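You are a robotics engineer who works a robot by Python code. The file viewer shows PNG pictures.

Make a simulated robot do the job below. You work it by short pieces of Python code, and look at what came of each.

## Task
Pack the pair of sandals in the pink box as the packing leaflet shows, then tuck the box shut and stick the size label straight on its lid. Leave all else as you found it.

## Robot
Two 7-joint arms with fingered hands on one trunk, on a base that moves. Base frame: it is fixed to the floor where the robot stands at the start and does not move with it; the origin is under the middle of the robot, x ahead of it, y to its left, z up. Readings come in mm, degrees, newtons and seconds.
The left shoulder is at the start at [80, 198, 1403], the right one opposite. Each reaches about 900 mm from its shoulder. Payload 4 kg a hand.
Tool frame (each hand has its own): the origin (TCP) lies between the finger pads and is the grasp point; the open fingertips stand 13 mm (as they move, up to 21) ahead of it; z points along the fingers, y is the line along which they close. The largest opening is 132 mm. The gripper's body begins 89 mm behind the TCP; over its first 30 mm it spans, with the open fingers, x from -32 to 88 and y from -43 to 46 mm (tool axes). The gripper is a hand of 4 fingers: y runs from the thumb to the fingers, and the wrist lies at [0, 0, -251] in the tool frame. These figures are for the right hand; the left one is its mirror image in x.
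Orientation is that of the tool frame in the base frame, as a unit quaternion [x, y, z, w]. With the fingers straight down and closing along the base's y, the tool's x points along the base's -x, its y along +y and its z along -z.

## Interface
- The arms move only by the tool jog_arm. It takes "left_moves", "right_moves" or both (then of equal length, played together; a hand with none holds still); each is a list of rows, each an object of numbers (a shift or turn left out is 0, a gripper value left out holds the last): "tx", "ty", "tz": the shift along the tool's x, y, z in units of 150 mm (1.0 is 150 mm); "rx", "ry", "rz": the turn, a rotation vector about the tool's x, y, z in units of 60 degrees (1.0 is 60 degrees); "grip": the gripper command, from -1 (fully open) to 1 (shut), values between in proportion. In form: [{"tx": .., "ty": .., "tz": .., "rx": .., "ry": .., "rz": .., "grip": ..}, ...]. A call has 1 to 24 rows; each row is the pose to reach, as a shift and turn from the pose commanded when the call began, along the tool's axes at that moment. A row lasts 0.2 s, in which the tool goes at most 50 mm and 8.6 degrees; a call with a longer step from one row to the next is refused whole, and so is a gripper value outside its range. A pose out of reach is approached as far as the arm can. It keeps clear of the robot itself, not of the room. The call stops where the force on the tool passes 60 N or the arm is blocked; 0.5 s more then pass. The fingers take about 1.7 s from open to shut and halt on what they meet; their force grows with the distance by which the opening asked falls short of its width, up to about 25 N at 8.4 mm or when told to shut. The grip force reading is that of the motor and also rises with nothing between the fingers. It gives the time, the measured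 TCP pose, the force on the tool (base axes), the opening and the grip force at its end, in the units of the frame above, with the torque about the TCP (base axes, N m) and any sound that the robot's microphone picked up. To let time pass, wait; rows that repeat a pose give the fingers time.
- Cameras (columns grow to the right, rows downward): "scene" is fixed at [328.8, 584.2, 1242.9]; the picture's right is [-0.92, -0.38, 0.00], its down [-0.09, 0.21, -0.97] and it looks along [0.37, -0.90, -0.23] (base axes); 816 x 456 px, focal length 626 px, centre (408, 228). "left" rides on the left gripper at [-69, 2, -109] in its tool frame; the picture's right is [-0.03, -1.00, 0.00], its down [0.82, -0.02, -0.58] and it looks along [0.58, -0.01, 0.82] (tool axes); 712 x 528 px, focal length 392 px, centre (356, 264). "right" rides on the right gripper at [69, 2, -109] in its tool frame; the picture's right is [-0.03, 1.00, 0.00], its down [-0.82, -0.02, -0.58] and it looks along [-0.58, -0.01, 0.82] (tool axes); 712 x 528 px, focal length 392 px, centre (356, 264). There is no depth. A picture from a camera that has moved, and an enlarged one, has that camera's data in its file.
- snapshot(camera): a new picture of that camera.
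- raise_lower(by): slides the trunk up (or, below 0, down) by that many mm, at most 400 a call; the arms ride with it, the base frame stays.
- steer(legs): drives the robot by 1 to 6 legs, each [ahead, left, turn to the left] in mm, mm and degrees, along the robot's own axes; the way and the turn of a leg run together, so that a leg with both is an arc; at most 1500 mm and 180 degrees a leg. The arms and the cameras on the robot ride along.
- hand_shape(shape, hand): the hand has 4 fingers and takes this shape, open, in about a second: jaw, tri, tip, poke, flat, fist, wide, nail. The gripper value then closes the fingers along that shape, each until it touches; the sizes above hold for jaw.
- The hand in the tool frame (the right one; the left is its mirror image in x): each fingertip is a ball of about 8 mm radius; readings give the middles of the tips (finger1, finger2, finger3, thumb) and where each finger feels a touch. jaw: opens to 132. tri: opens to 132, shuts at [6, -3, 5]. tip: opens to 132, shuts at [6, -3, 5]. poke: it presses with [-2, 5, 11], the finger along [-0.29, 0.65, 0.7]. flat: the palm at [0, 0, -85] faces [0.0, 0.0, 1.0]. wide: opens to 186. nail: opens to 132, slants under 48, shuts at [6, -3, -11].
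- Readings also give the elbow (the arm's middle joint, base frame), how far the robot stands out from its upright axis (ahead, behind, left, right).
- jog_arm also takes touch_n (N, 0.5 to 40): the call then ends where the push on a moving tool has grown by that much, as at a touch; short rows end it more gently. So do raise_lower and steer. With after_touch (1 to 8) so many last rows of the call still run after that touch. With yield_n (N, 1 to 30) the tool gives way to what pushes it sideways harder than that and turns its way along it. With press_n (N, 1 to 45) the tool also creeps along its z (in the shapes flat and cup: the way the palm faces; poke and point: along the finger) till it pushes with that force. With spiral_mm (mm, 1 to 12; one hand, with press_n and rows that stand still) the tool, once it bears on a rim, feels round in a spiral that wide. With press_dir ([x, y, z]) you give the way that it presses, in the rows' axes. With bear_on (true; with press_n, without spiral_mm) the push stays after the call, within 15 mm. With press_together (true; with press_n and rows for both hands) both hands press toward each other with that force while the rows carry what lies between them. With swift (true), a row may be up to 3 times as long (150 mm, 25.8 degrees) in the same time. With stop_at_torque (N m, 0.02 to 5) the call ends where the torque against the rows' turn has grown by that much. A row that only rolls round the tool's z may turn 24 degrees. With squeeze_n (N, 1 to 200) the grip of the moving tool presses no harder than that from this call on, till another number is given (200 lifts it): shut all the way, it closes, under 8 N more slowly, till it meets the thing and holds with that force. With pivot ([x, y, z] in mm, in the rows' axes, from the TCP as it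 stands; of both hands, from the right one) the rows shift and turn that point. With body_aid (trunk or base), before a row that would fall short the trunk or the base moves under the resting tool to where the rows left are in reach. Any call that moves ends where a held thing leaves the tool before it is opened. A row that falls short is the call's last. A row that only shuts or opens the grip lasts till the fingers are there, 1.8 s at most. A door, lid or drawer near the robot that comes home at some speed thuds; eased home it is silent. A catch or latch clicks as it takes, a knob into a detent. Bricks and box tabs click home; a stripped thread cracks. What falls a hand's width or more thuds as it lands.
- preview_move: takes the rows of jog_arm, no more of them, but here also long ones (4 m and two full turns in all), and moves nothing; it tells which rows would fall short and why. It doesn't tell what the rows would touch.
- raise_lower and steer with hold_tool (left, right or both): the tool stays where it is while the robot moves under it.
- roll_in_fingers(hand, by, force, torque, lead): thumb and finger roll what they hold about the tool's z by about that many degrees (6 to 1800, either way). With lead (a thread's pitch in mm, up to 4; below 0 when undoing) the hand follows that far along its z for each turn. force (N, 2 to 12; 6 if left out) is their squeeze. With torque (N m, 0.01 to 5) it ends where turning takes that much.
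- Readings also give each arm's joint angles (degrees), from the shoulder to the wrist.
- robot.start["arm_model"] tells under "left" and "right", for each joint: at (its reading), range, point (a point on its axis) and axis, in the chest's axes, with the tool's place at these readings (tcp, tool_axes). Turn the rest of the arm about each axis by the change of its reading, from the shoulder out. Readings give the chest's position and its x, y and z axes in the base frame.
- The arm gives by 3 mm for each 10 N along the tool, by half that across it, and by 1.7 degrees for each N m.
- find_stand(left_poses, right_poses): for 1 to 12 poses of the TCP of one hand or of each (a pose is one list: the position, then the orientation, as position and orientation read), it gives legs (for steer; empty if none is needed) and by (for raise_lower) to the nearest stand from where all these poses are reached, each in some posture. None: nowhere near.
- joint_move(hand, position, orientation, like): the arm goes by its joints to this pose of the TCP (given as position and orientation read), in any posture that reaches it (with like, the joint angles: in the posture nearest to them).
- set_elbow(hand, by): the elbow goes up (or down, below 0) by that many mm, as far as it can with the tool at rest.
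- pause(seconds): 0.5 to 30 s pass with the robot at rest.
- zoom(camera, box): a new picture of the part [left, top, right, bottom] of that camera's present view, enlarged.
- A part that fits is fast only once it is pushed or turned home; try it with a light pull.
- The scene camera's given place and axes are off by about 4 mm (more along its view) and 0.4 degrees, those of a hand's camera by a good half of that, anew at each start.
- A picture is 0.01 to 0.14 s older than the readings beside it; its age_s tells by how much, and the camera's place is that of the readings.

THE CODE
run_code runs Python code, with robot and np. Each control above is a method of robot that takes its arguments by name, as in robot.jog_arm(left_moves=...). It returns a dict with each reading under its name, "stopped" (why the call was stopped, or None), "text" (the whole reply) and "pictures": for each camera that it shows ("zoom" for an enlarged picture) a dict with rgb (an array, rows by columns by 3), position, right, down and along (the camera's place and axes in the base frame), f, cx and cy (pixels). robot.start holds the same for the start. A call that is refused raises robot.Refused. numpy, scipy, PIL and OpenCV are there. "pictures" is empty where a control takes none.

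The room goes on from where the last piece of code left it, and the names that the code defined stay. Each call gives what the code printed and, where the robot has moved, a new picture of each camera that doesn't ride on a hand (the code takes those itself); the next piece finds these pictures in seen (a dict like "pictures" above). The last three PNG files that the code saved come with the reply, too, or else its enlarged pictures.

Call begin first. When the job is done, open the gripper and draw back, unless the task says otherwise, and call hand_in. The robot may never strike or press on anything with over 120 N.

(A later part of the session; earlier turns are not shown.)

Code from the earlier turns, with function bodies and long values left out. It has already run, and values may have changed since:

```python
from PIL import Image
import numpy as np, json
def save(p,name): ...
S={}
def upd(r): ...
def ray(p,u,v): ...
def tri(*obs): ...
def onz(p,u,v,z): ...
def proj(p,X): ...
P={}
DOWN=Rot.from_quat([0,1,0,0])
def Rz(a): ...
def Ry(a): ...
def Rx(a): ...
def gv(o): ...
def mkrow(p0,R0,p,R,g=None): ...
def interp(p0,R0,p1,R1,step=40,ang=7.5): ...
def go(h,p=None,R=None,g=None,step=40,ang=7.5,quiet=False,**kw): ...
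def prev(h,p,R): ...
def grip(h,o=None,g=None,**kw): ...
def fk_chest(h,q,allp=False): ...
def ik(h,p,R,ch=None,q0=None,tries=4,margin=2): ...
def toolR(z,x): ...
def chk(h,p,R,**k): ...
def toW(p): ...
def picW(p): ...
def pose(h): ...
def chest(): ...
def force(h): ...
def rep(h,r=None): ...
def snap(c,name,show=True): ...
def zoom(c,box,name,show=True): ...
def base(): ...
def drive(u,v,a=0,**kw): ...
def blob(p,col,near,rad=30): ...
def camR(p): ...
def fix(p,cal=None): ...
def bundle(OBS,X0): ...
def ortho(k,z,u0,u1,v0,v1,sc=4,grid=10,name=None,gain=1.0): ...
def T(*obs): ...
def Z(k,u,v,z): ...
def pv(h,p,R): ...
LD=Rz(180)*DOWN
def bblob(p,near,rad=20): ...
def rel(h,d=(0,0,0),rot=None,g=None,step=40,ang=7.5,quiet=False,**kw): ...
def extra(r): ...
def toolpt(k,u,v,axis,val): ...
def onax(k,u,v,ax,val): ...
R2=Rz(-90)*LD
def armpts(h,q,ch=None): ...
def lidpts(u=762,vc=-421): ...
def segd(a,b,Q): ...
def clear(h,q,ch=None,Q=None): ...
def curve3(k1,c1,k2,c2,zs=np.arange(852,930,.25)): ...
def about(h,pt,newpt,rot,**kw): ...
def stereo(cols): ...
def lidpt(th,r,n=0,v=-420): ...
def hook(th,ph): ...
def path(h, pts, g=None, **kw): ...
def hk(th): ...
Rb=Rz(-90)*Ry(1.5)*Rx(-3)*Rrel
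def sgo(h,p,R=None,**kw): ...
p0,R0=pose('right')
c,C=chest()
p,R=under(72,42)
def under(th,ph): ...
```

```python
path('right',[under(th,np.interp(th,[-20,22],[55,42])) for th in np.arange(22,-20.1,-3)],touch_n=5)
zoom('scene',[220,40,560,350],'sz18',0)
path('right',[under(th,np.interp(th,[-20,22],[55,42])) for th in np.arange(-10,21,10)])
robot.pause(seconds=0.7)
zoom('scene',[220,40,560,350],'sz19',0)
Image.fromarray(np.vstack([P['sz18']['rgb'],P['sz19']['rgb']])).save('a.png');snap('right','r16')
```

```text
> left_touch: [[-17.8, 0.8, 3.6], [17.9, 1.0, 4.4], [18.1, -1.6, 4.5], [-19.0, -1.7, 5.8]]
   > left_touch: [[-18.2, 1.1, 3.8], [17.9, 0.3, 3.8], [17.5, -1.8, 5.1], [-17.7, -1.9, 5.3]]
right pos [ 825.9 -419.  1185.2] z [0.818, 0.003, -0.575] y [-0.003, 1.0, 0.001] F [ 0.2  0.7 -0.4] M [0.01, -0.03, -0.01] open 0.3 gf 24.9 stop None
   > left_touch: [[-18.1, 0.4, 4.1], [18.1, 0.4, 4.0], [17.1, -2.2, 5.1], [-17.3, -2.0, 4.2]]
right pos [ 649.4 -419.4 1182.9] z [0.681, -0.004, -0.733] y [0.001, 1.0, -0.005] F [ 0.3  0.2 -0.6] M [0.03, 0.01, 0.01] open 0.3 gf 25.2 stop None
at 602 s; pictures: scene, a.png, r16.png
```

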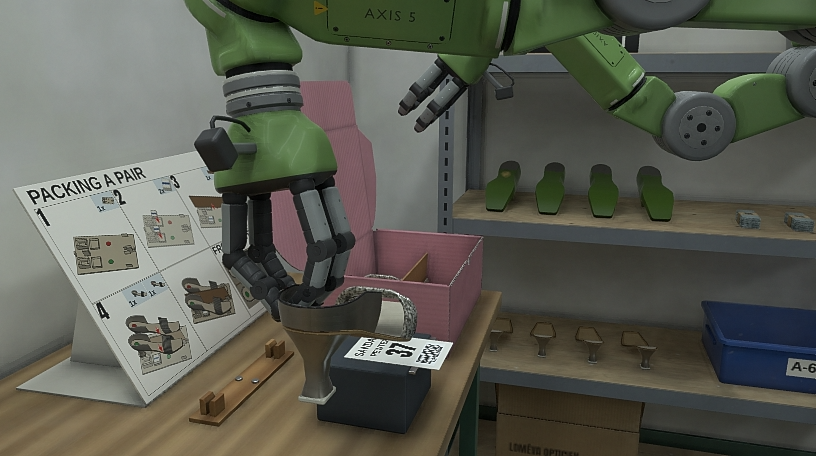

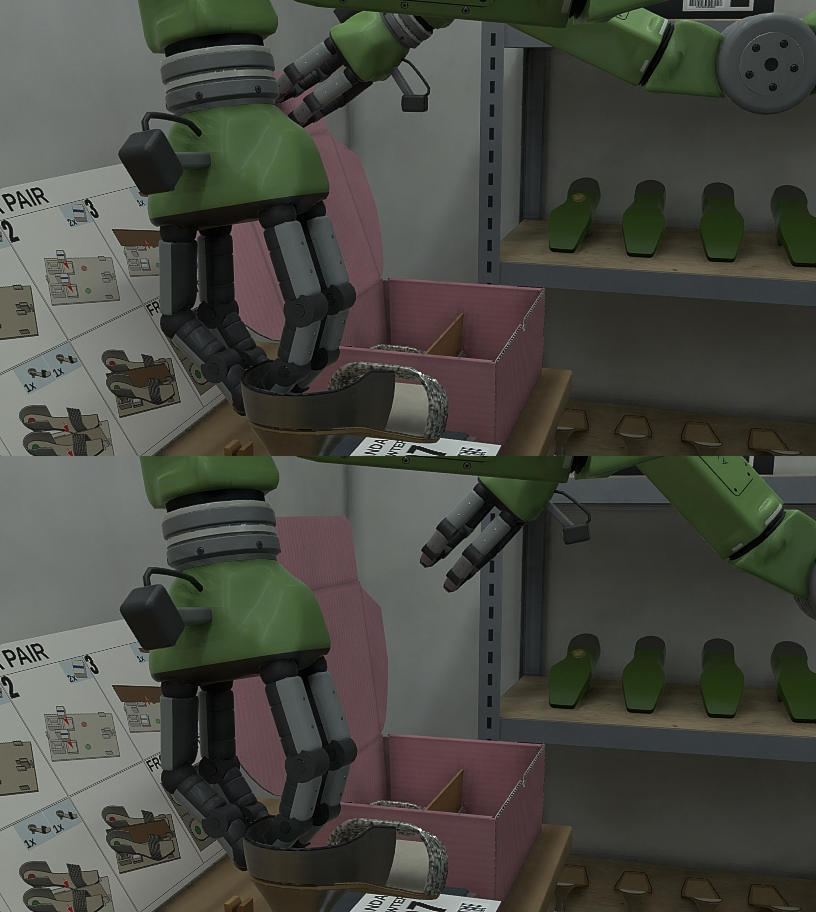

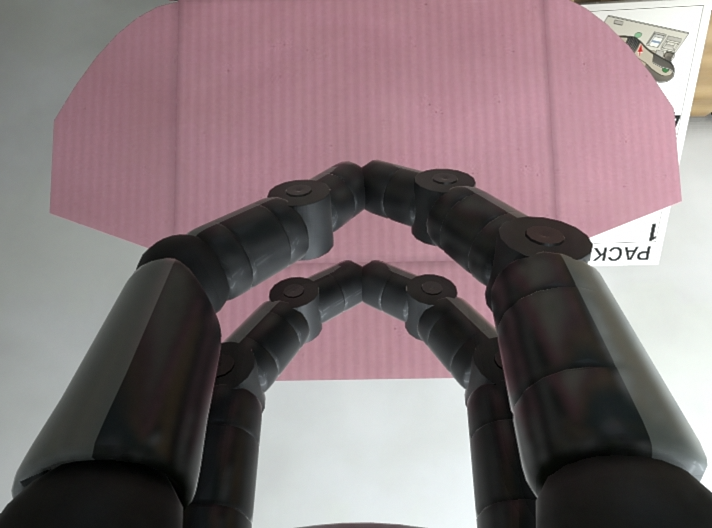

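```python
sgo('right',[480,-600,1120],Ry(-15)*DOWN,quiet=True)
sgo('right',[420,-720,1060],DOWN,quiet=True)
drive(90,-240,0)
sgo('left',[680,40,1065],Rb,quiet=True)
drive(200,-200,0)
rep('right')
sgo('left',[660,-100,1060],Rb,quiet=True,step=25)
sgo('left',[637,-343,1047],Rb,step=25)
snap('left','l65');zoom('left',[270,0,590,200],'lz65');zoom('scene',[370,200,480,290],'sz21')
```

```text
> left_touch: [[-18.3, 0.9, 4.1], [17.9, 0.9, 4.5], [18.0, -2.2, 4.7], [-17.9, -1.7, 4.0]]
base [  87.3 -242.3   -0.3] None
   > left_touch: [[-18.1, 0.7, 3.7], [18.0, 1.1, 4.1], [17.5, -1.6, 5.0], [-18.9, -0.9, 4.2]]
base [ 200.7 -200.6   -0.3] None
right pos [ 656.9 -630.6 1063.3] z [-0.0, -0.004, -1.0] y [-0.003, 1.0, -0.004] F [-0.7  0.3  0.2] M [0.01, -0.0, -0.04] open 0.3 gf 25.4 stop None
   > left_touch: [[-17.5, 0.8, 5.1], [18.2, 1.7, 4.2], [18.0, -2.2, 4.8], [-18.0, -2.0, 3.7]]
left pos [ 635.2 -343.3 1049.5] z [-0.187, 0.105, -0.977] y [-0.981, 0.026, 0.19] F [ 1.   0.8 -2.4] M [0.08, -0.05, -0.02] open 0.9 gf 24.9 stop None
at 617 s; pictures: scene, l65.png, lz65.png, sz21.png
```

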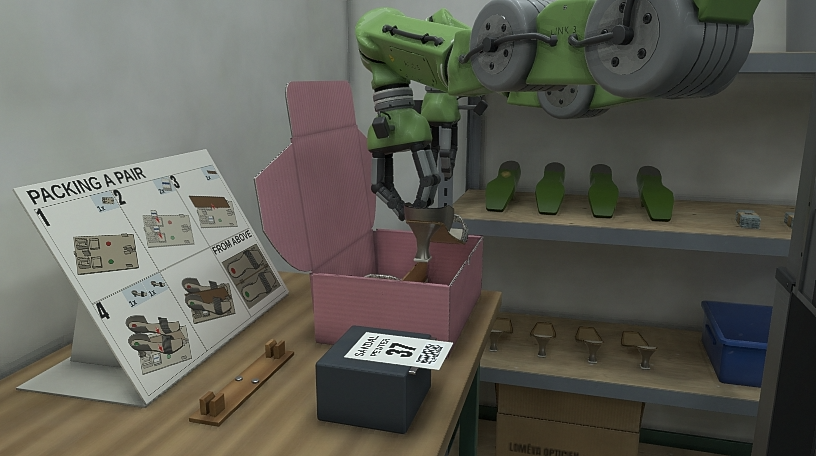

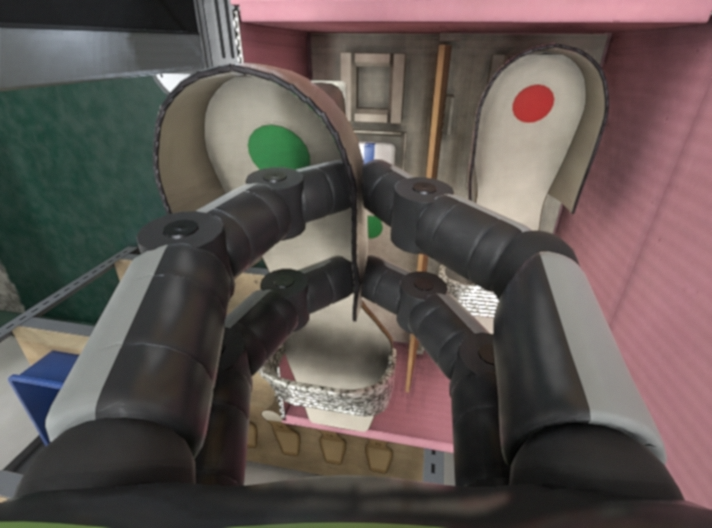

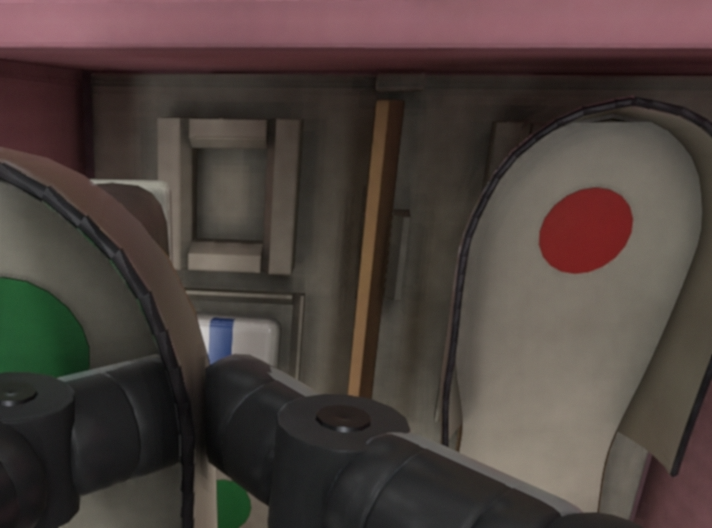

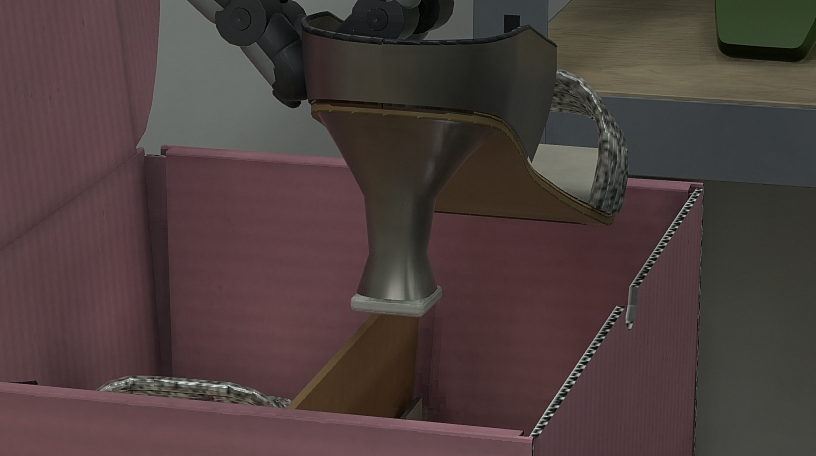

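```python
k='lz65';t,R=P[k]['pose'];print(t)
tops=[Z(k,u,v,869) for u,v in[(158,118),(301,120),(290,275)]];print('sock tops',tops,(tops[0]+tops[2])/2)
fl=[Z(k,u,v,857) for u,v in[(198,150),(265,150),(259,240),(196,239)]];print('floor',np.mean(fl,0))
x,e=T((k,168,184),('sz21',352,297));print('heel corner',x,e)
print([Z(k,u,v,x[2]) for u,v in[(95,179),(160,181),(170,192),(172,255)]])
print('rear',onax('sz21',352,297,1,x[1]),onax('sz21',418,305,1,x[1]))
print('dot',Z('l65',279,150,x[2]+53.5))
print('toe',[Z('l65',u,v,x[2]-2) for u,v in[(309,421),(367,431)]])
print('divider top',Z('l65',443,44,927),Z('l65',407,391,927),'red',Z('l65',533,103,915))
```

```text
[ 635.2 -343.3 1049.5]
sock tops [array([ 587.9, -291.4,  869. ]), array([ 631.4, -291.7,  869. ]), array([ 630.8, -335.5,  869. ])] [ 609.3 -313.5  869. ]
floor [ 608.6 -313.7  857. ]
heel corner [ 616.8 -300.8  985.6] [0.1, 0.1]
[array([ 602.5, -300.1,  985.6]), array([ 615.3, -300.3,  985.6]), array([ 617.2, -302.1,  985.6]), array([ 617.5, -313.4,  985.6])]
rear [ 616.7 -300.8  985.7] [ 597.1 -300.8  984.9]
dot [ 606.2 -317.2 1039.1]
toe [array([ 587.9, -520.1,  983.6]), array([ 629.7, -520.1,  983.6])]
divider top [ 655.4 -286.1  927. ] [ 653.8 -536.   927. ] red [ 707.4 -314.4  915. ]
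at 617 s; pictures: none, as the robot has not moved
```

```python
hp=np.array([606.1,-312.5,982.5]);t,R=pose('left');HEEL=R.inv().apply(hp-t);print(HEEL)
about('left',hp,[609,-313.8,978],Rz(-1),quiet=True)
rel('left',(0,0,-85),step=6,touch_n=2.2)
snap('left','l66');zoom('left',[260,30,460,180],'lz66')
```

```text
[-22.7  16.6  74.1]
   > left_touch: [[-18.1, 1.0, 4.3], [18.1, 1.3, 3.7], [18.8, -1.6, 4.3], [-18.2, -2.1, 4.4]]
left pos [ 640.3 -344.7  958.1] z [-0.183, 0.108, -0.977] y [-0.981, 0.04, 0.188] F [ 0.3  0.3 -2.3] M [0.12, -0.04, 0.0] open 0.9 gf 25.1 stop None
at 622 s; pictures: scene, l66.png, lz66.png
```

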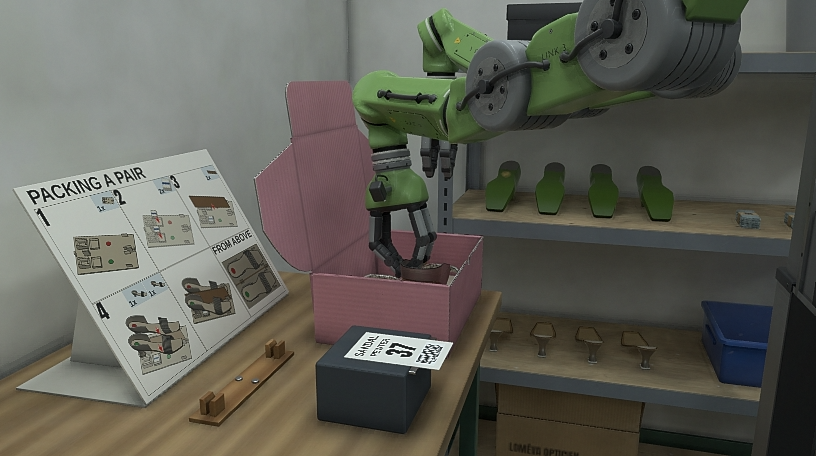

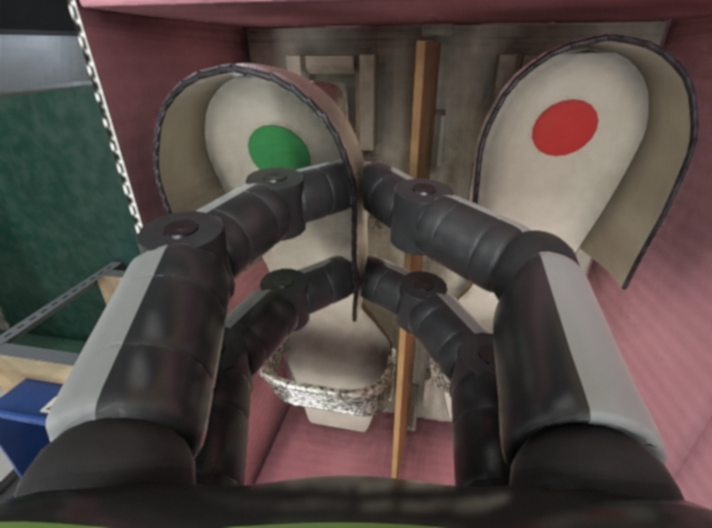

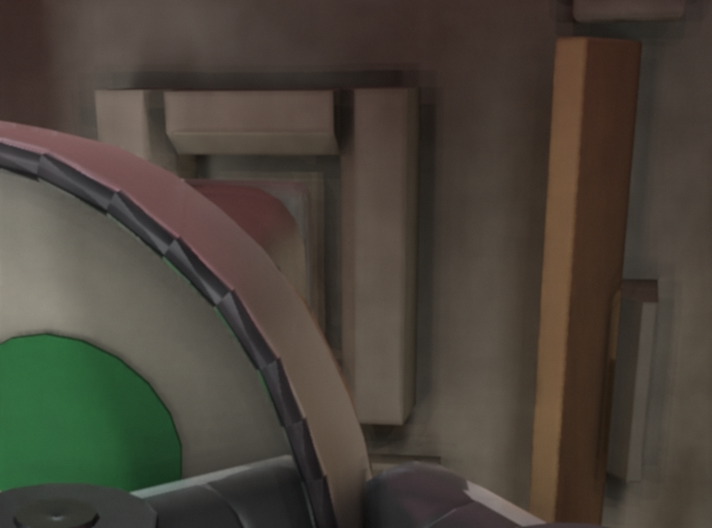

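```python
k='lz66';t,R=P[k]['pose'];hp=t+R.apply(HEEL);print(hp)
tops=[Z(k,u,v,869) for u,v in[(96,90),(408,88),(402,425)]];sc=(tops[0]+tops[2])/2;print(tops,sc)
A=[Z(k,u,v,hp[2]+3) for u,v in[(200,178),(298,178),(310,190),(313,290)]];print(A)
hc=np.array([(A[2][0]+A[3][0])/2-11.3,(A[0][1]+A[1][1])/2-12.3]);print(hc)
print('toe',[Z('l66',u,v,hp[2]+1) for u,v in[(309,421),(367,431)]])
d=np.clip(sc[:2]-hc,-3,3)
rel('left',(d[0],d[1],-8),quiet=True,step=4)
rel('left',(0,0,-27),step=1.2,touch_n=2.2)
t,R=pose('left');print(t+R.apply(HEEL))
snap('left','l67');zoom('left',[260,30,460,180],'lz67')
```

```text
[ 611.8 -313.4  891.1]
[array([ 587.7, -292.2,  869. ]), array([ 631.1, -292.4,  869. ]), array([ 630.7, -336.3,  869. ])] [ 609.2 -314.3  869. ]
[array([ 609.2, -301.4,  894.1]), array([ 621.5, -301.4,  894.1]), array([ 623. , -302.7,  894.1]), array([ 623.1, -314.2,  894.1])]
[ 611.7 -313.7]
toe [array([ 589.3, -524.6,  892.1]), array([ 631.7, -525.6,  892.1])]
   > left_touch: [[-18.1, 0.5, 3.5], [18.3, 1.0, 4.8], [18.2, -1.6, 5.4], [-18.2, -2.3, 4.8]]
   > stopped in row 15 (left hand): the force on the tool changed by as much as was asked; the commanded pose now lies on the row's line, as far along as the tool got
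left pos [ 637.7 -345.8  935.8] z [-0.183, 0.109, -0.977] y [-0.981, 0.041, 0.188] F [ 0.   0.  -2.3] M [0.07, -0.05, -0.01] open 0.9 gf 25.2 stop stopped in row 15 (left hand): the force on the tool changed by as much as was asked; the commanded pose now lies on the row's line, as far along as the tool got
[ 609.3 -314.5  868.8]
at 627 s; pictures: scene, l67.png, lz67.png
```

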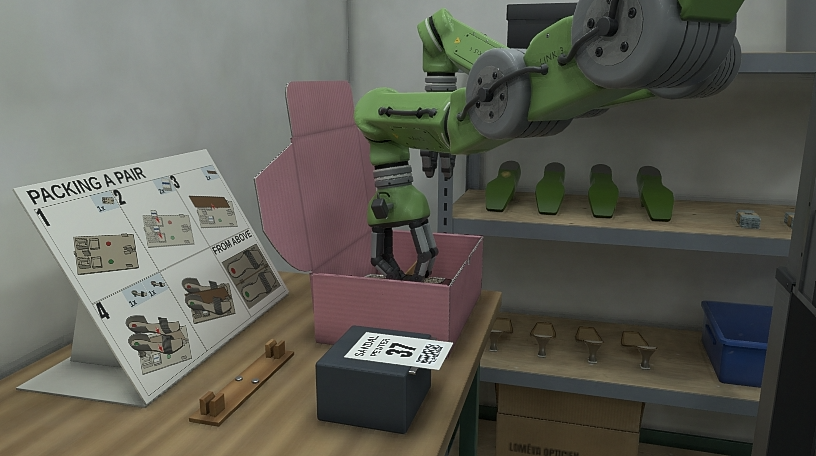

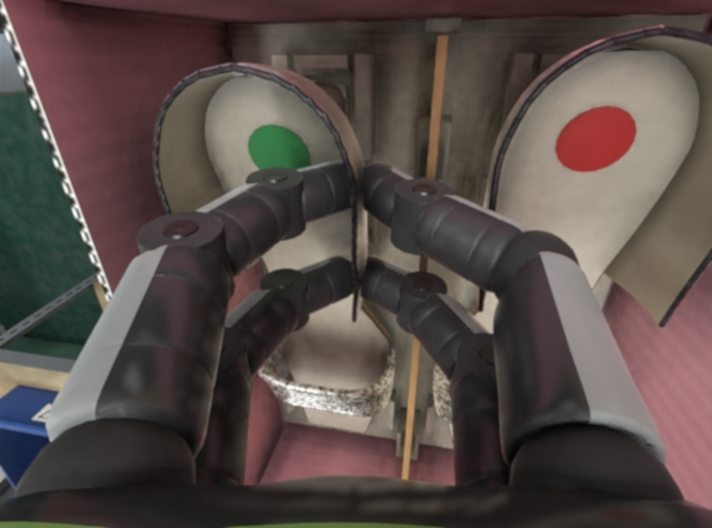

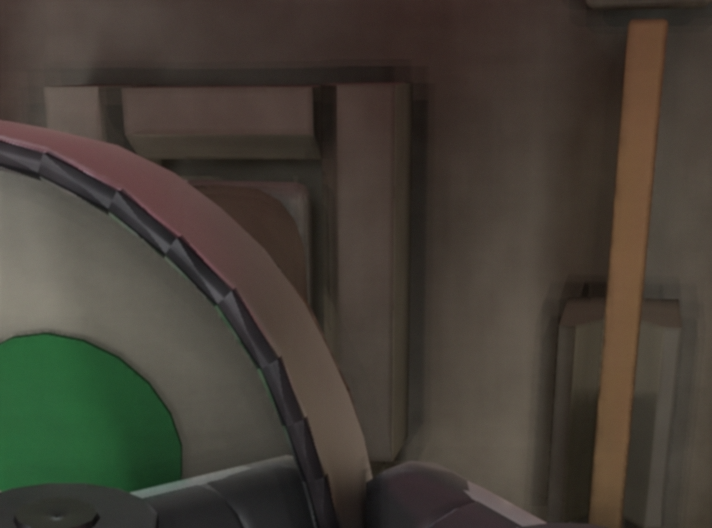

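```python
rel('left',(0,0,-7),step=0.8,touch_n=2.2)
t,R=pose('left');print(t+R.apply(HEEL))
rel('left',(0,0,0.5),quiet=True)
grip('left',11)
snap('left','l68',0)
rel('left',(0,0,30),step=5,touch_n=4)
rel('left',(0,0,70),g=gv(70),quiet=True)
snap('left','l69',0)
Image.fromarray(np.hstack([P['l68']['rgb'],P['l69']['rgb']])).save('a.png')
```

```text
> left_touch: [[-18.3, 1.4, 4.4], [17.7, 0.8, 3.9], [17.5, -1.5, 4.5], [-18.3, -1.6, 4.1]]
   > stopped in row 6 (left hand): the force on the tool changed by as much as was asked; the commanded pose now lies on the row's line, as far along as the tool got
left pos [ 637.6 -344.9  935.7] z [-0.183, 0.109, -0.977] y [-0.981, 0.041, 0.188] F [ 0.1  0.3 -2.7] M [0.08, -0.04, 0.0] open 0.9 gf 25.5 stop stopped in row 6 (left hand): the force on the tool changed by as much as was asked; the commanded pose now lies on the row's line, as far along as the tool got
[ 609.2 -313.7  868.7]
   > left_touch: [-, -, [19.6, -26.5, 3.1], -]
left pos [ 637.1 -346.1  936.7] z [-0.183, 0.106, -0.977] y [-0.981, 0.041, 0.188] F [ 0.4 -0.1 -0.4] M [0.0, 0.0, -0.02] open 9.8 gf 0.0 stop None
left pos [ 637.7 -347.   966.6] z [-0.183, 0.106, -0.977] y [-0.981, 0.041, 0.188] F [-0.8 -0.5  0.2] M [-0.02, -0.02, 0.0] open 11.7 gf 0.0 stop None
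at 633 s; pictures: scene, a.png
```

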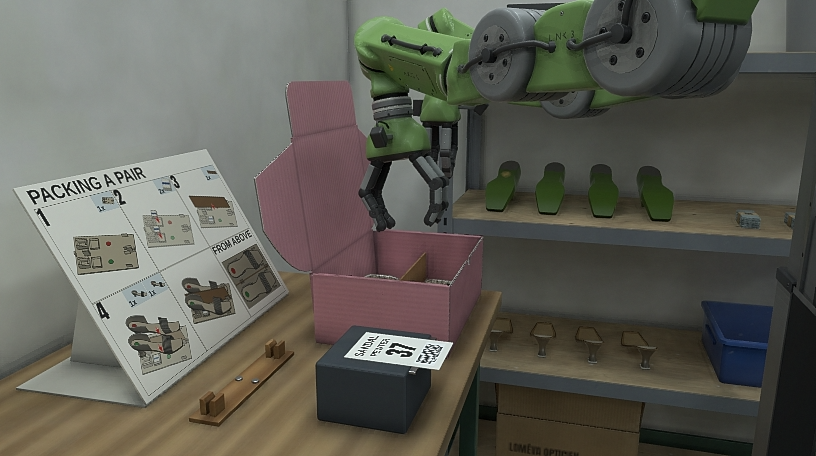

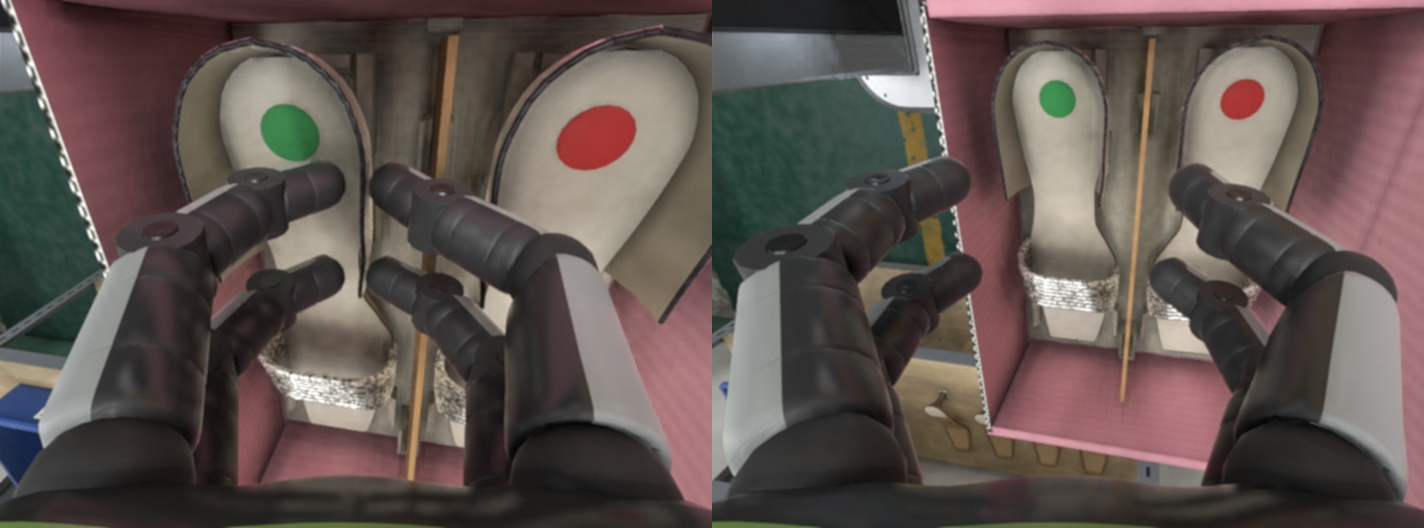

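```python
stereo((('red',[709,-316,913]),('green',[609,-316,913])))
```

```text
red (array([ 708.8, -315.1,  917. ]), [0.6, 0.6])
green (array([ 610.3, -315.7,  917.2]), [0.6, 0.6])
at 637 s; pictures: scene, st1.png
```

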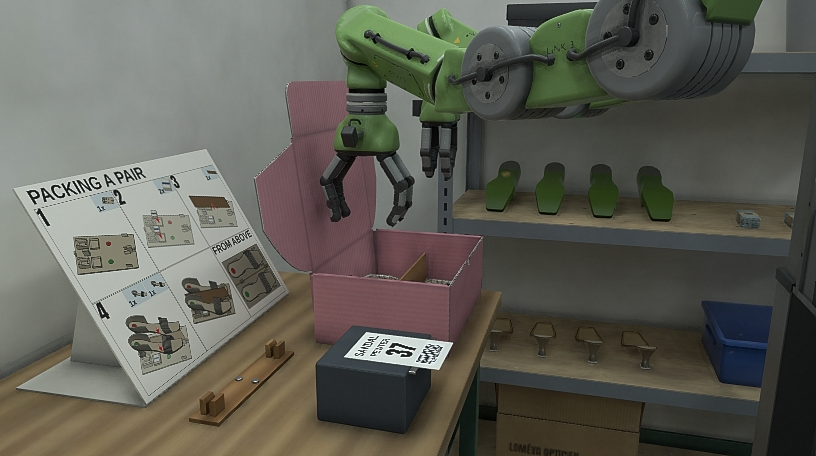

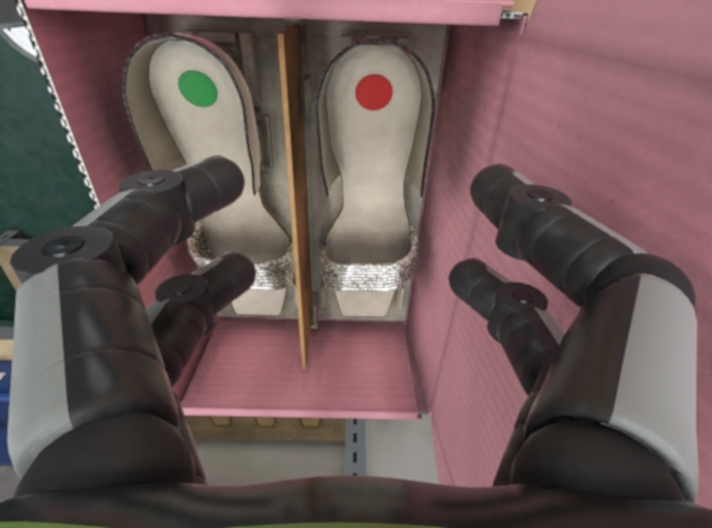

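```python
sgo('left',[680,-60,1040],R2,quiet=True,g=1.0)
sgo('right',[650,-440,1060],Ry(8)*DOWN,quiet=True)
upd(robot.hand_shape(shape='wide',hand='right'))
sgo('right',[655,-420,1075],Ry(14)*DOWN,quiet=True)
snap('right','r17');zoom('right',[150,40,600,374],'rz17')
ortho('r17',961,540,800,-590,-245,sc=3.2,name='o1')
```

```text
at 644 s; pictures: scene, r17.png, rz17.png, o1.png
```

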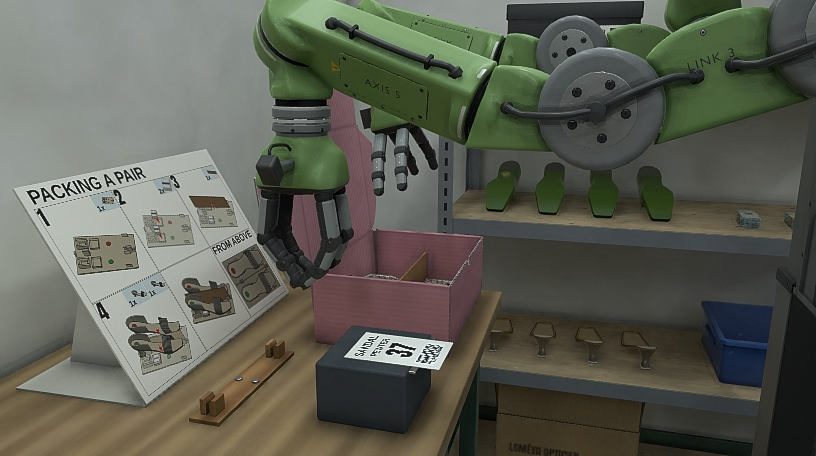

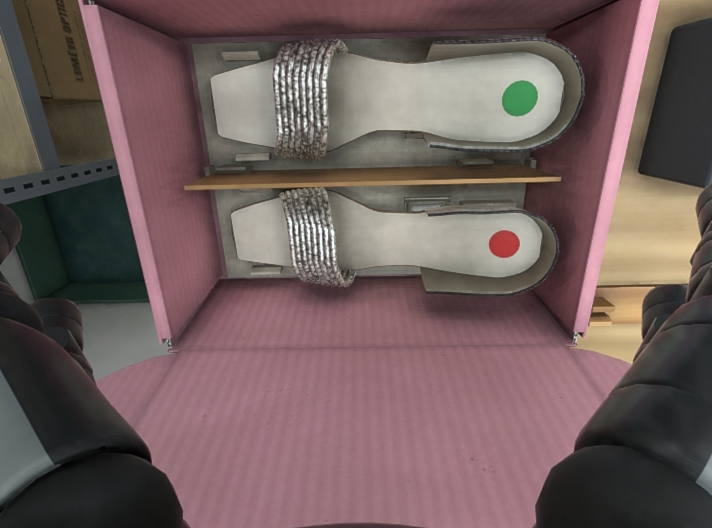

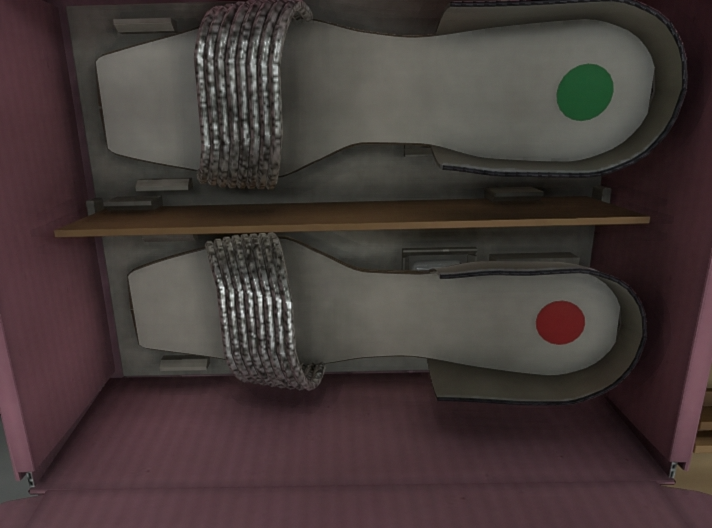

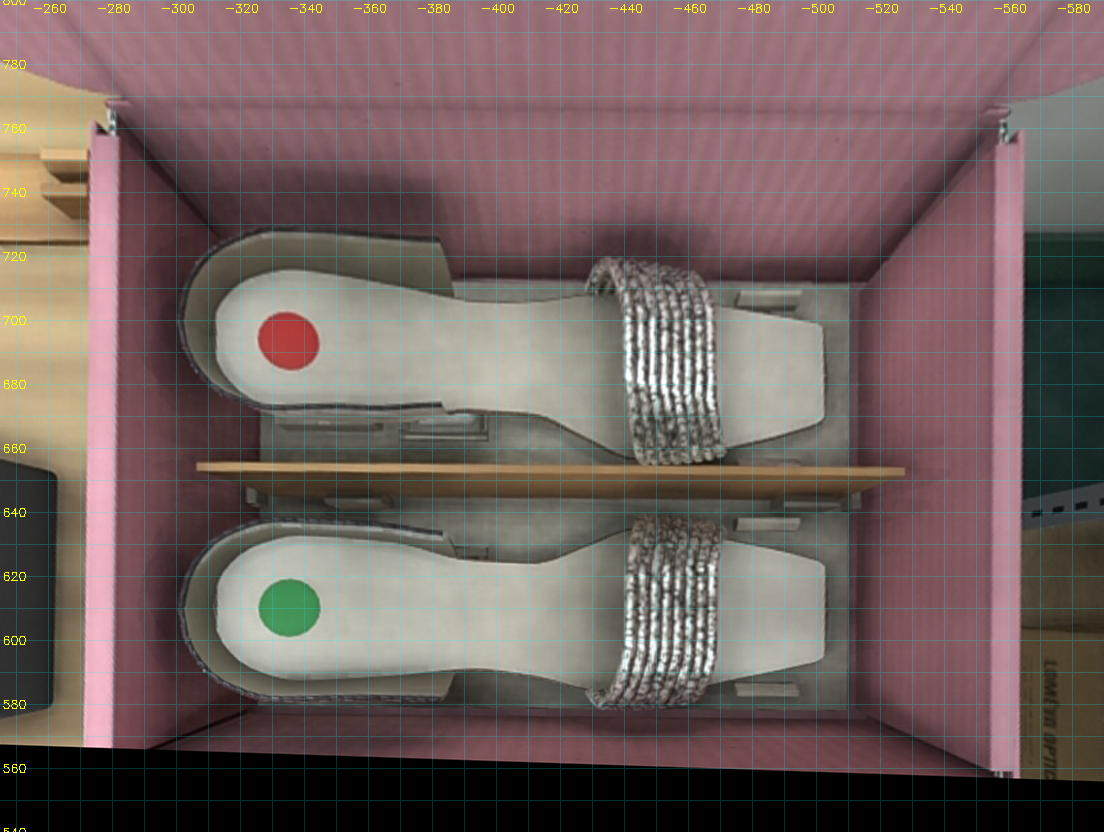

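```python
sgo('right',[600,-425,1130],Ry(-28)*DOWN,quiet=True)
snap('right','r18');P['s18']=snap('scene','s18',0)
zoom('scene',[235,110,345,290],'sz22')
```

```text
NOT MOVED right hand would fall short: row 1 (row 1: the arm would meet the robot's body; short by 10.0 mm and 5.0 degrees; another posture of the arm reaches the last pose; with body_aid the robot looks for a place from which the rows are in reach)
Traceback (most recent call last):
  File "code139", line 2, in <module>
    sgo('right',[600,-425,1130],Ry(-28)*DOWN,quiet=True)
    ~~~^^^^^^^^^^^^^^^^^^^^^^^^^^^^^^^^^^^^^^^^^^^^^^^^^
  File "code126", line 5, in sgo
    if 'short' in t: print('NOT MOVED',t);raise RuntimeError('reach')
                                          ^^^^^^^^^^^^^^^^^^^^^^^^^^^
RuntimeError: reach
at 644 s; pictures: scene
```

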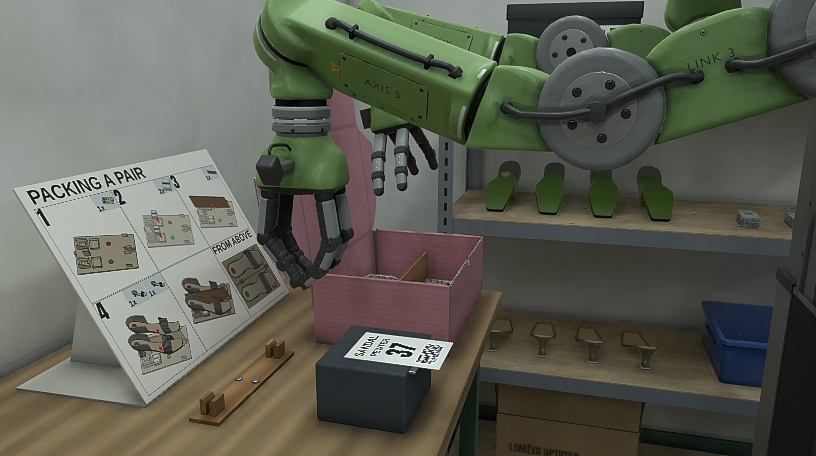

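```python
drive(170,-415,0)
sgo('left',[700,-60,1080],R2,quiet=True)
sgo('right',[630,-430,1130],Ry(-22)*DOWN,quiet=True)
snap('right','r18');snap('scene','s18',0)
zoom('scene',[235,110,345,290],'sz22')
```

```text
base [ 168.4 -409.4   -0.6] None
at 650 s; pictures: scene, r18.png, sz22.png
```

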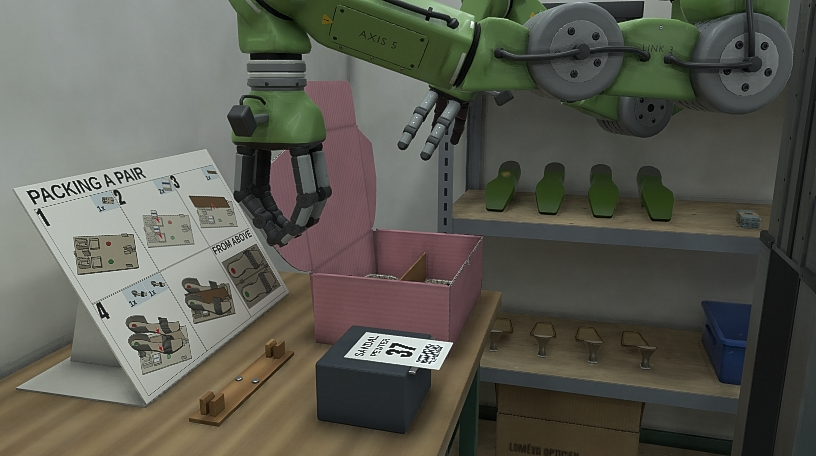

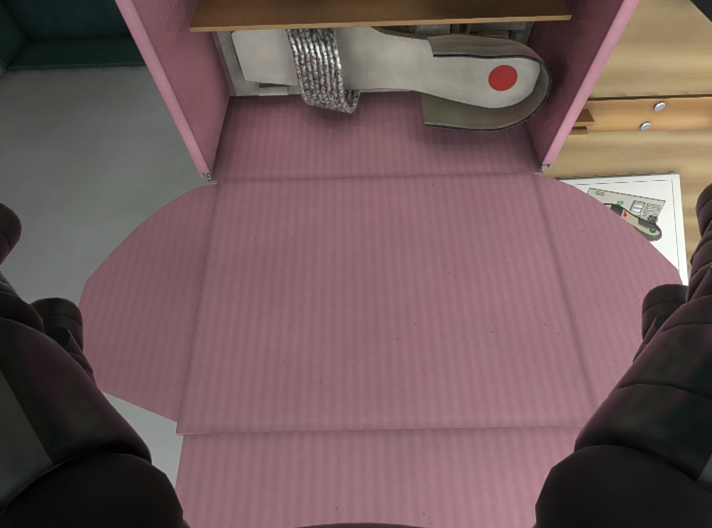

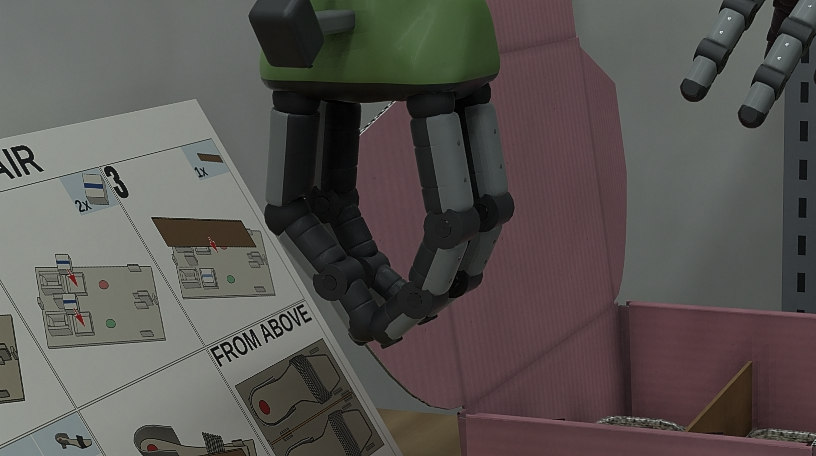

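```python
print('lid R top',T(('r18',177,434),('sz22',580,38)))
print('hinge R',T(('r18',217,182),('sz22',617,304)),'hinge L',T(('r18',536,173),('sz22',466,409)))
print('Rwing low tip',T(('r18',85,283),('sz22',626,200)),'Lwing low tip',T(('r18',676,270),('sz21',0,0)) if 0 else '')
P['sx']=picW(seen['scene']);P['sx']['cam']='scene'
print('Lwing',tri((fix(P['r18']),*(676,270)),(fix(P['sx']),259,232)))
def wingpose(side,al,cu,z=1058,rad=80,lean=20):
    s=1 if side=='left' else -1;cv=-418+s*135.5;a=np.radians(al)
    w=np.array([-np.sin(a),s*np.cos(a),0]);n=np.array([np.cos(a),s*np.sin(a),0])
    ball=np.array([cu,cv,z])+rad*w+10*n
    ya=np.clip(al,25,90)
    R=Rz(ya-180)*Ry(-lean)*LD if side=='left' else Rz(180-ya)*Ry(-lean)*DOWN
    return ball-R.apply([18*s,0,5]),R
for side in('left','right'):
    q=S[side+'_joint angles']
    for al in(110,90,60,25,-25):
        p,R=wingpose(side,al,783);e,q=chk(side,p,R,q0=q,tries=1);print('      ',clear(side,q,Q=lidpts(790,-418)).round())
```

```text
lid R top (array([ 791. , -550.7, 1156.7]), [0.4, 0.4])
hinge R (array([ 765.9, -551.9,  959.7]), [0.3, 0.3]) hinge L (array([ 768.2, -280.1,  959.5]), [0.2, 0.2])
Rwing low tip (array([ 799.7, -663.3, 1026.2]), [9.1, 9.1]) Lwing low tip 
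Lwing (array([ 798.4, -180.6, 1041.8]), [0.4, 0.4])
left [ 704.4 -281.8 1056.5] err 0.0 [  2.7  -5.6  73.5  41.3 147.5 139.5 -49.2]
       [293. 135. 108.  86.]
left [ 703.  -253.9 1056.5] err 0.0 [  6.2  -5.9  74.8  39.6 146.6 140.7 -53.6]
       [299. 156. 128.  87.]
left [ 728.  -217.7 1056.5] err 0.0 [  8.1  15.9  68.1  14.9 140.2 143.5 -90.2]
       [251. 153. 114.  50.]
left [ 775.1 -197.9 1056.5] err 0.0 [   5.4   50.    34.7    4.   135.2  137.  -120.9]
       [188. 130. 114.   1.]
left [ 842.8 -206.4 1056.5] err 22.4 [   4.1   79.1  -12.1   18.8  144.3  123.4 -111.2]
       [168. 127. 131.  39.]
right [ 704.4 -554.2 1056.5] err 0.0 [  3.5  -4.5  71.6  42.4 146.5 141.2 -51.4]
       [290. 131. 105.  86.]
right [ 703.  -582.1 1056.5] err 0.0 [  7.   -4.5  72.8  40.6 145.5 142.3 -55.8]
       [295. 151. 124.  87.]
right [ 728.  -618.3 1056.5] err 0.0 [  8.7  17.1  66.3  15.7 139.3 144.4 -92. ]
       [246. 147. 114.  50.]
right [ 775.1 -638.1 1056.5] err 0.0 [   5.8   51.5   32.4    4.5  135.2  136.7 -121.7]
       [182. 124. 114.   1.]
right [ 842.8 -629.6 1056.5] err 24.0 [   4.5   79.1  -12.1   18.8  144.3  123.1 -111.9]
       [164. 121. 125.  38.]
at 650 s; pictures: none, as the robot has not moved
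```

```python
upd(robot.hand_shape(shape='jaw',hand='right'))
sgo('right',[600,-490,1110],Ry(-10)*DOWN,quiet=True)
drive(215,-415,0)
def wingpose(side,al,cu,z=1058,rad=80,lean=18,cv=None):
    s=1 if side=='left' else -1;cv=(-416.5+s*135) if cv is None else cv;a=np.radians(al)
    w=np.array([-np.sin(a),s*np.cos(a),0]);n=np.array([np.cos(a),s*np.sin(a),0])
    ball=np.array([cu,cv,z])+rad*w+10*n
    ya=np.clip(al,20,108)
    R=Rz(ya-180)*Ry(-lean)*LD if side=='left' else Rz(180-ya)*Ry(-lean)*DOWN
    return ball-R.apply([18*s,0,5]),R
p,R=wingpose('left',-25,779,lean=12)
sgo('left',[790,-90,1070],Rz(-130)*LD,quiet=True)
sgo('left',[p[0],-110,p[2]],R,quiet=True)
sgo('left',p,R,step=15,touch_n=2.5)
snap('right','r19');zoom('scene',[215,90,385,290],'sz22')
```

```text
base [ 218.9 -420.     0. ] None
left pos [ 838.6 -204.9 1058.3] z [-0.193, -0.066, -0.979] y [-0.34, 0.94, 0.003] F [-0.  -0.4  0. ] M [0.0, 0.03, -0.01] open 0.0 gf 24.8 stop None
at 663 s; pictures: scene, r19.png, sz22.png
```

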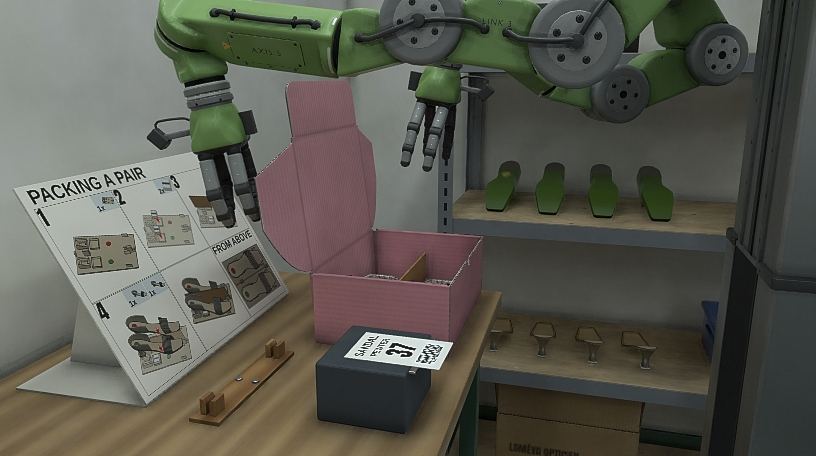

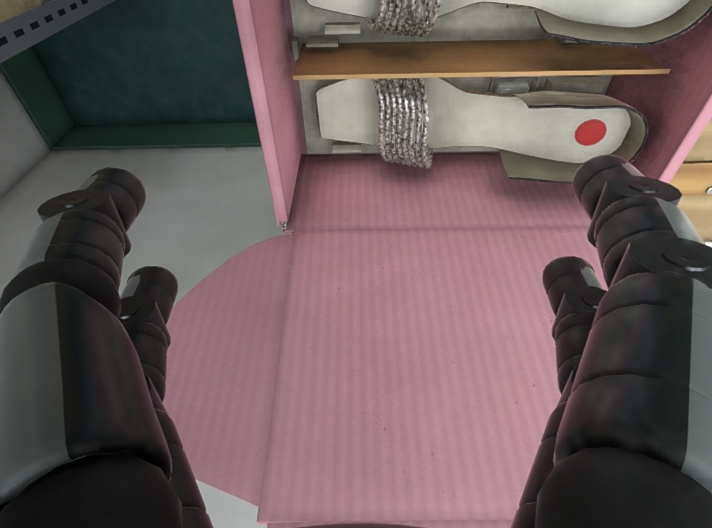

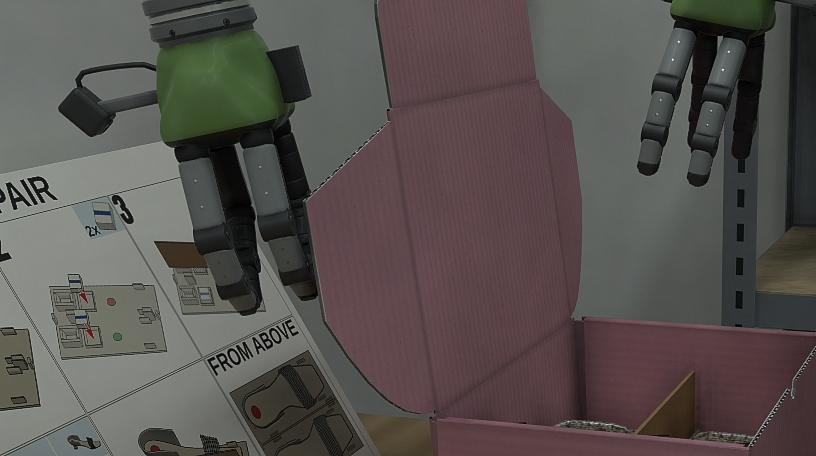

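```python
sgo('right',[640,-490,1110],Rz(45)*Ry(-12)*DOWN,quiet=True)
def wp(side,al,**k): return wingpose(side,al,np.interp(al,[-12,15,60,90],[779,768,770,775]),lean=np.interp(al,[-25,20],[12,18]),**k)
path('left',[wp('left',al) for al in np.arange(-20,56,5)],touch_n=5)
r=upd(robot.pause(seconds=1.5));print(toW(r['left_mean force']))
snap('right','r19');zoom('scene',[215,90,385,290],'sz22')
```

```text
> left_touch: [-, [23.6, 27.2, -4.8], -, -]
   > right_touch: [-, -, [-25.0, -76.0, -18.3], -]
left pos [ 720.5 -213.9 1057.6] z [-0.178, -0.254, -0.951] y [-0.821, 0.571, 0.002] F [ 0.9  0.4 -0.4] M [-0.03, -0.01, -0.04] open 0.0 gf 25.2 stop None
[1.2 1.2 0.5]
at 673 s; pictures: scene, r19.png, sz22.png
```

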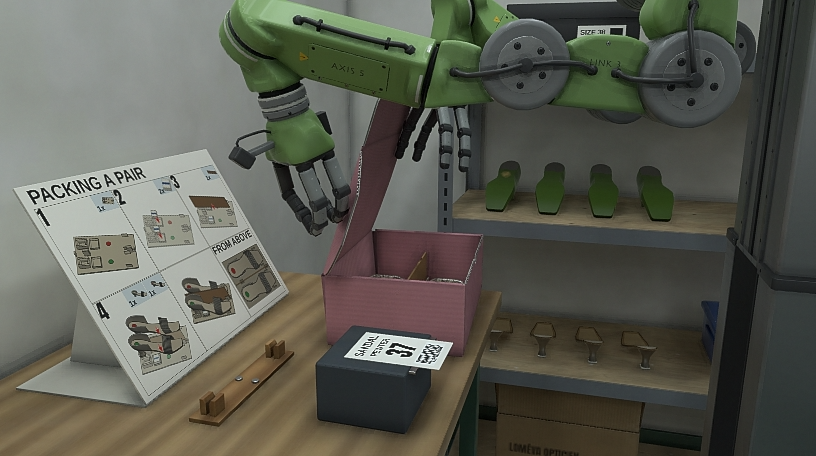

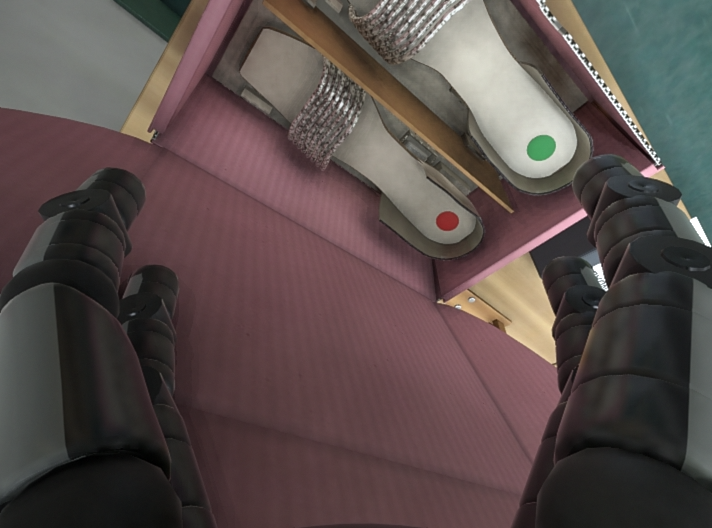

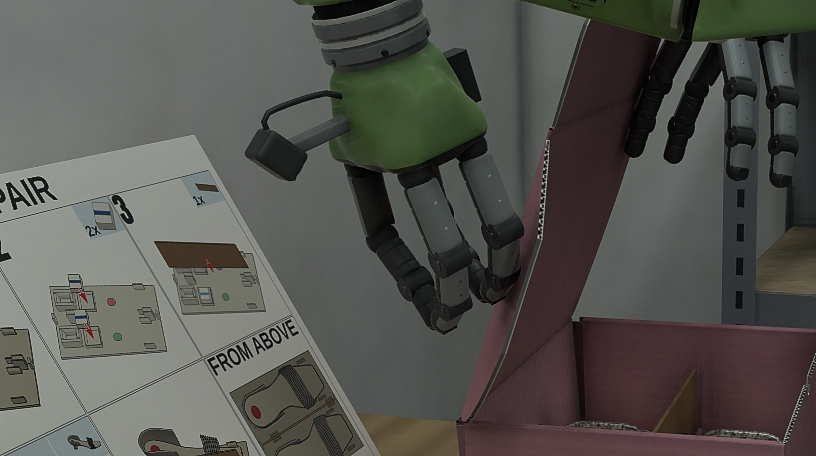

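```python
path('left',[wp('left',al) for al in np.arange(45,-26,-10)])
p,R=pose('left');sgo('left',[p[0],-110,p[2]],R,quiet=True)
sgo('right',[630,-430,1075],Ry(10)*DOWN,quiet=True)
snap('right','r20');ortho('r20',961,520,800,-590,-245,sc=3,name='o1');zoom('scene',[215,70,505,360],'sz22')
```

```text
left pos [ 839.8 -207.6 1058.7] z [-0.196, -0.068, -0.978] y [-0.337, 0.942, 0.002] F [ 0.1 -0.  -0.1] M [0.05, -0.01, -0.03] open 0.0 gf 25.0 stop None
NOT MOVED right hand would fall short: row 1 (row 1: joint 3, 6 at its end (1 is at the shoulder); short by 29.0 mm and 23.0 degrees; no clear posture reaches the last pose from here; it does with the base -71.0 mm ahead and 71.0 to the left; it does with the tool turned by [15.0, 2.0, -3.0] degrees about the base axes; with body_aid the robot looks for a place from which the rows are in reach)
Traceback (most recent call last):
  File "code144", line 4, in <module>
    sgo('right',[630,-430,1075],Ry(10)*DOWN,quiet=True)
    ~~~^^^^^^^^^^^^^^^^^^^^^^^^^^^^^^^^^^^^^^^^^^^^^^^^
  File "code126", line 5, in sgo
    if 'short' in t: print('NOT MOVED',t);raise RuntimeError('reach')
                                          ^^^^^^^^^^^^^^^^^^^^^^^^^^^
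RuntimeError: reach
at 679 s; pictures: scene
```

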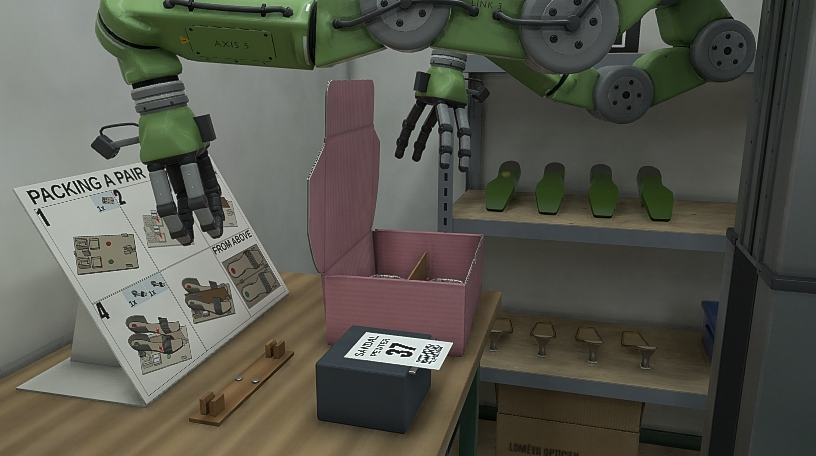

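```python
sgo('right',[630,-450,1075],DOWN,quiet=True)
upd(robot.hand_shape(shape='wide',hand='right'))
snap('right','r20');ortho('r20',961,520,800,-590,-245,sc=3,name='o1')
```

```text
at 682 s; pictures: scene, r20.png, o1.png
```

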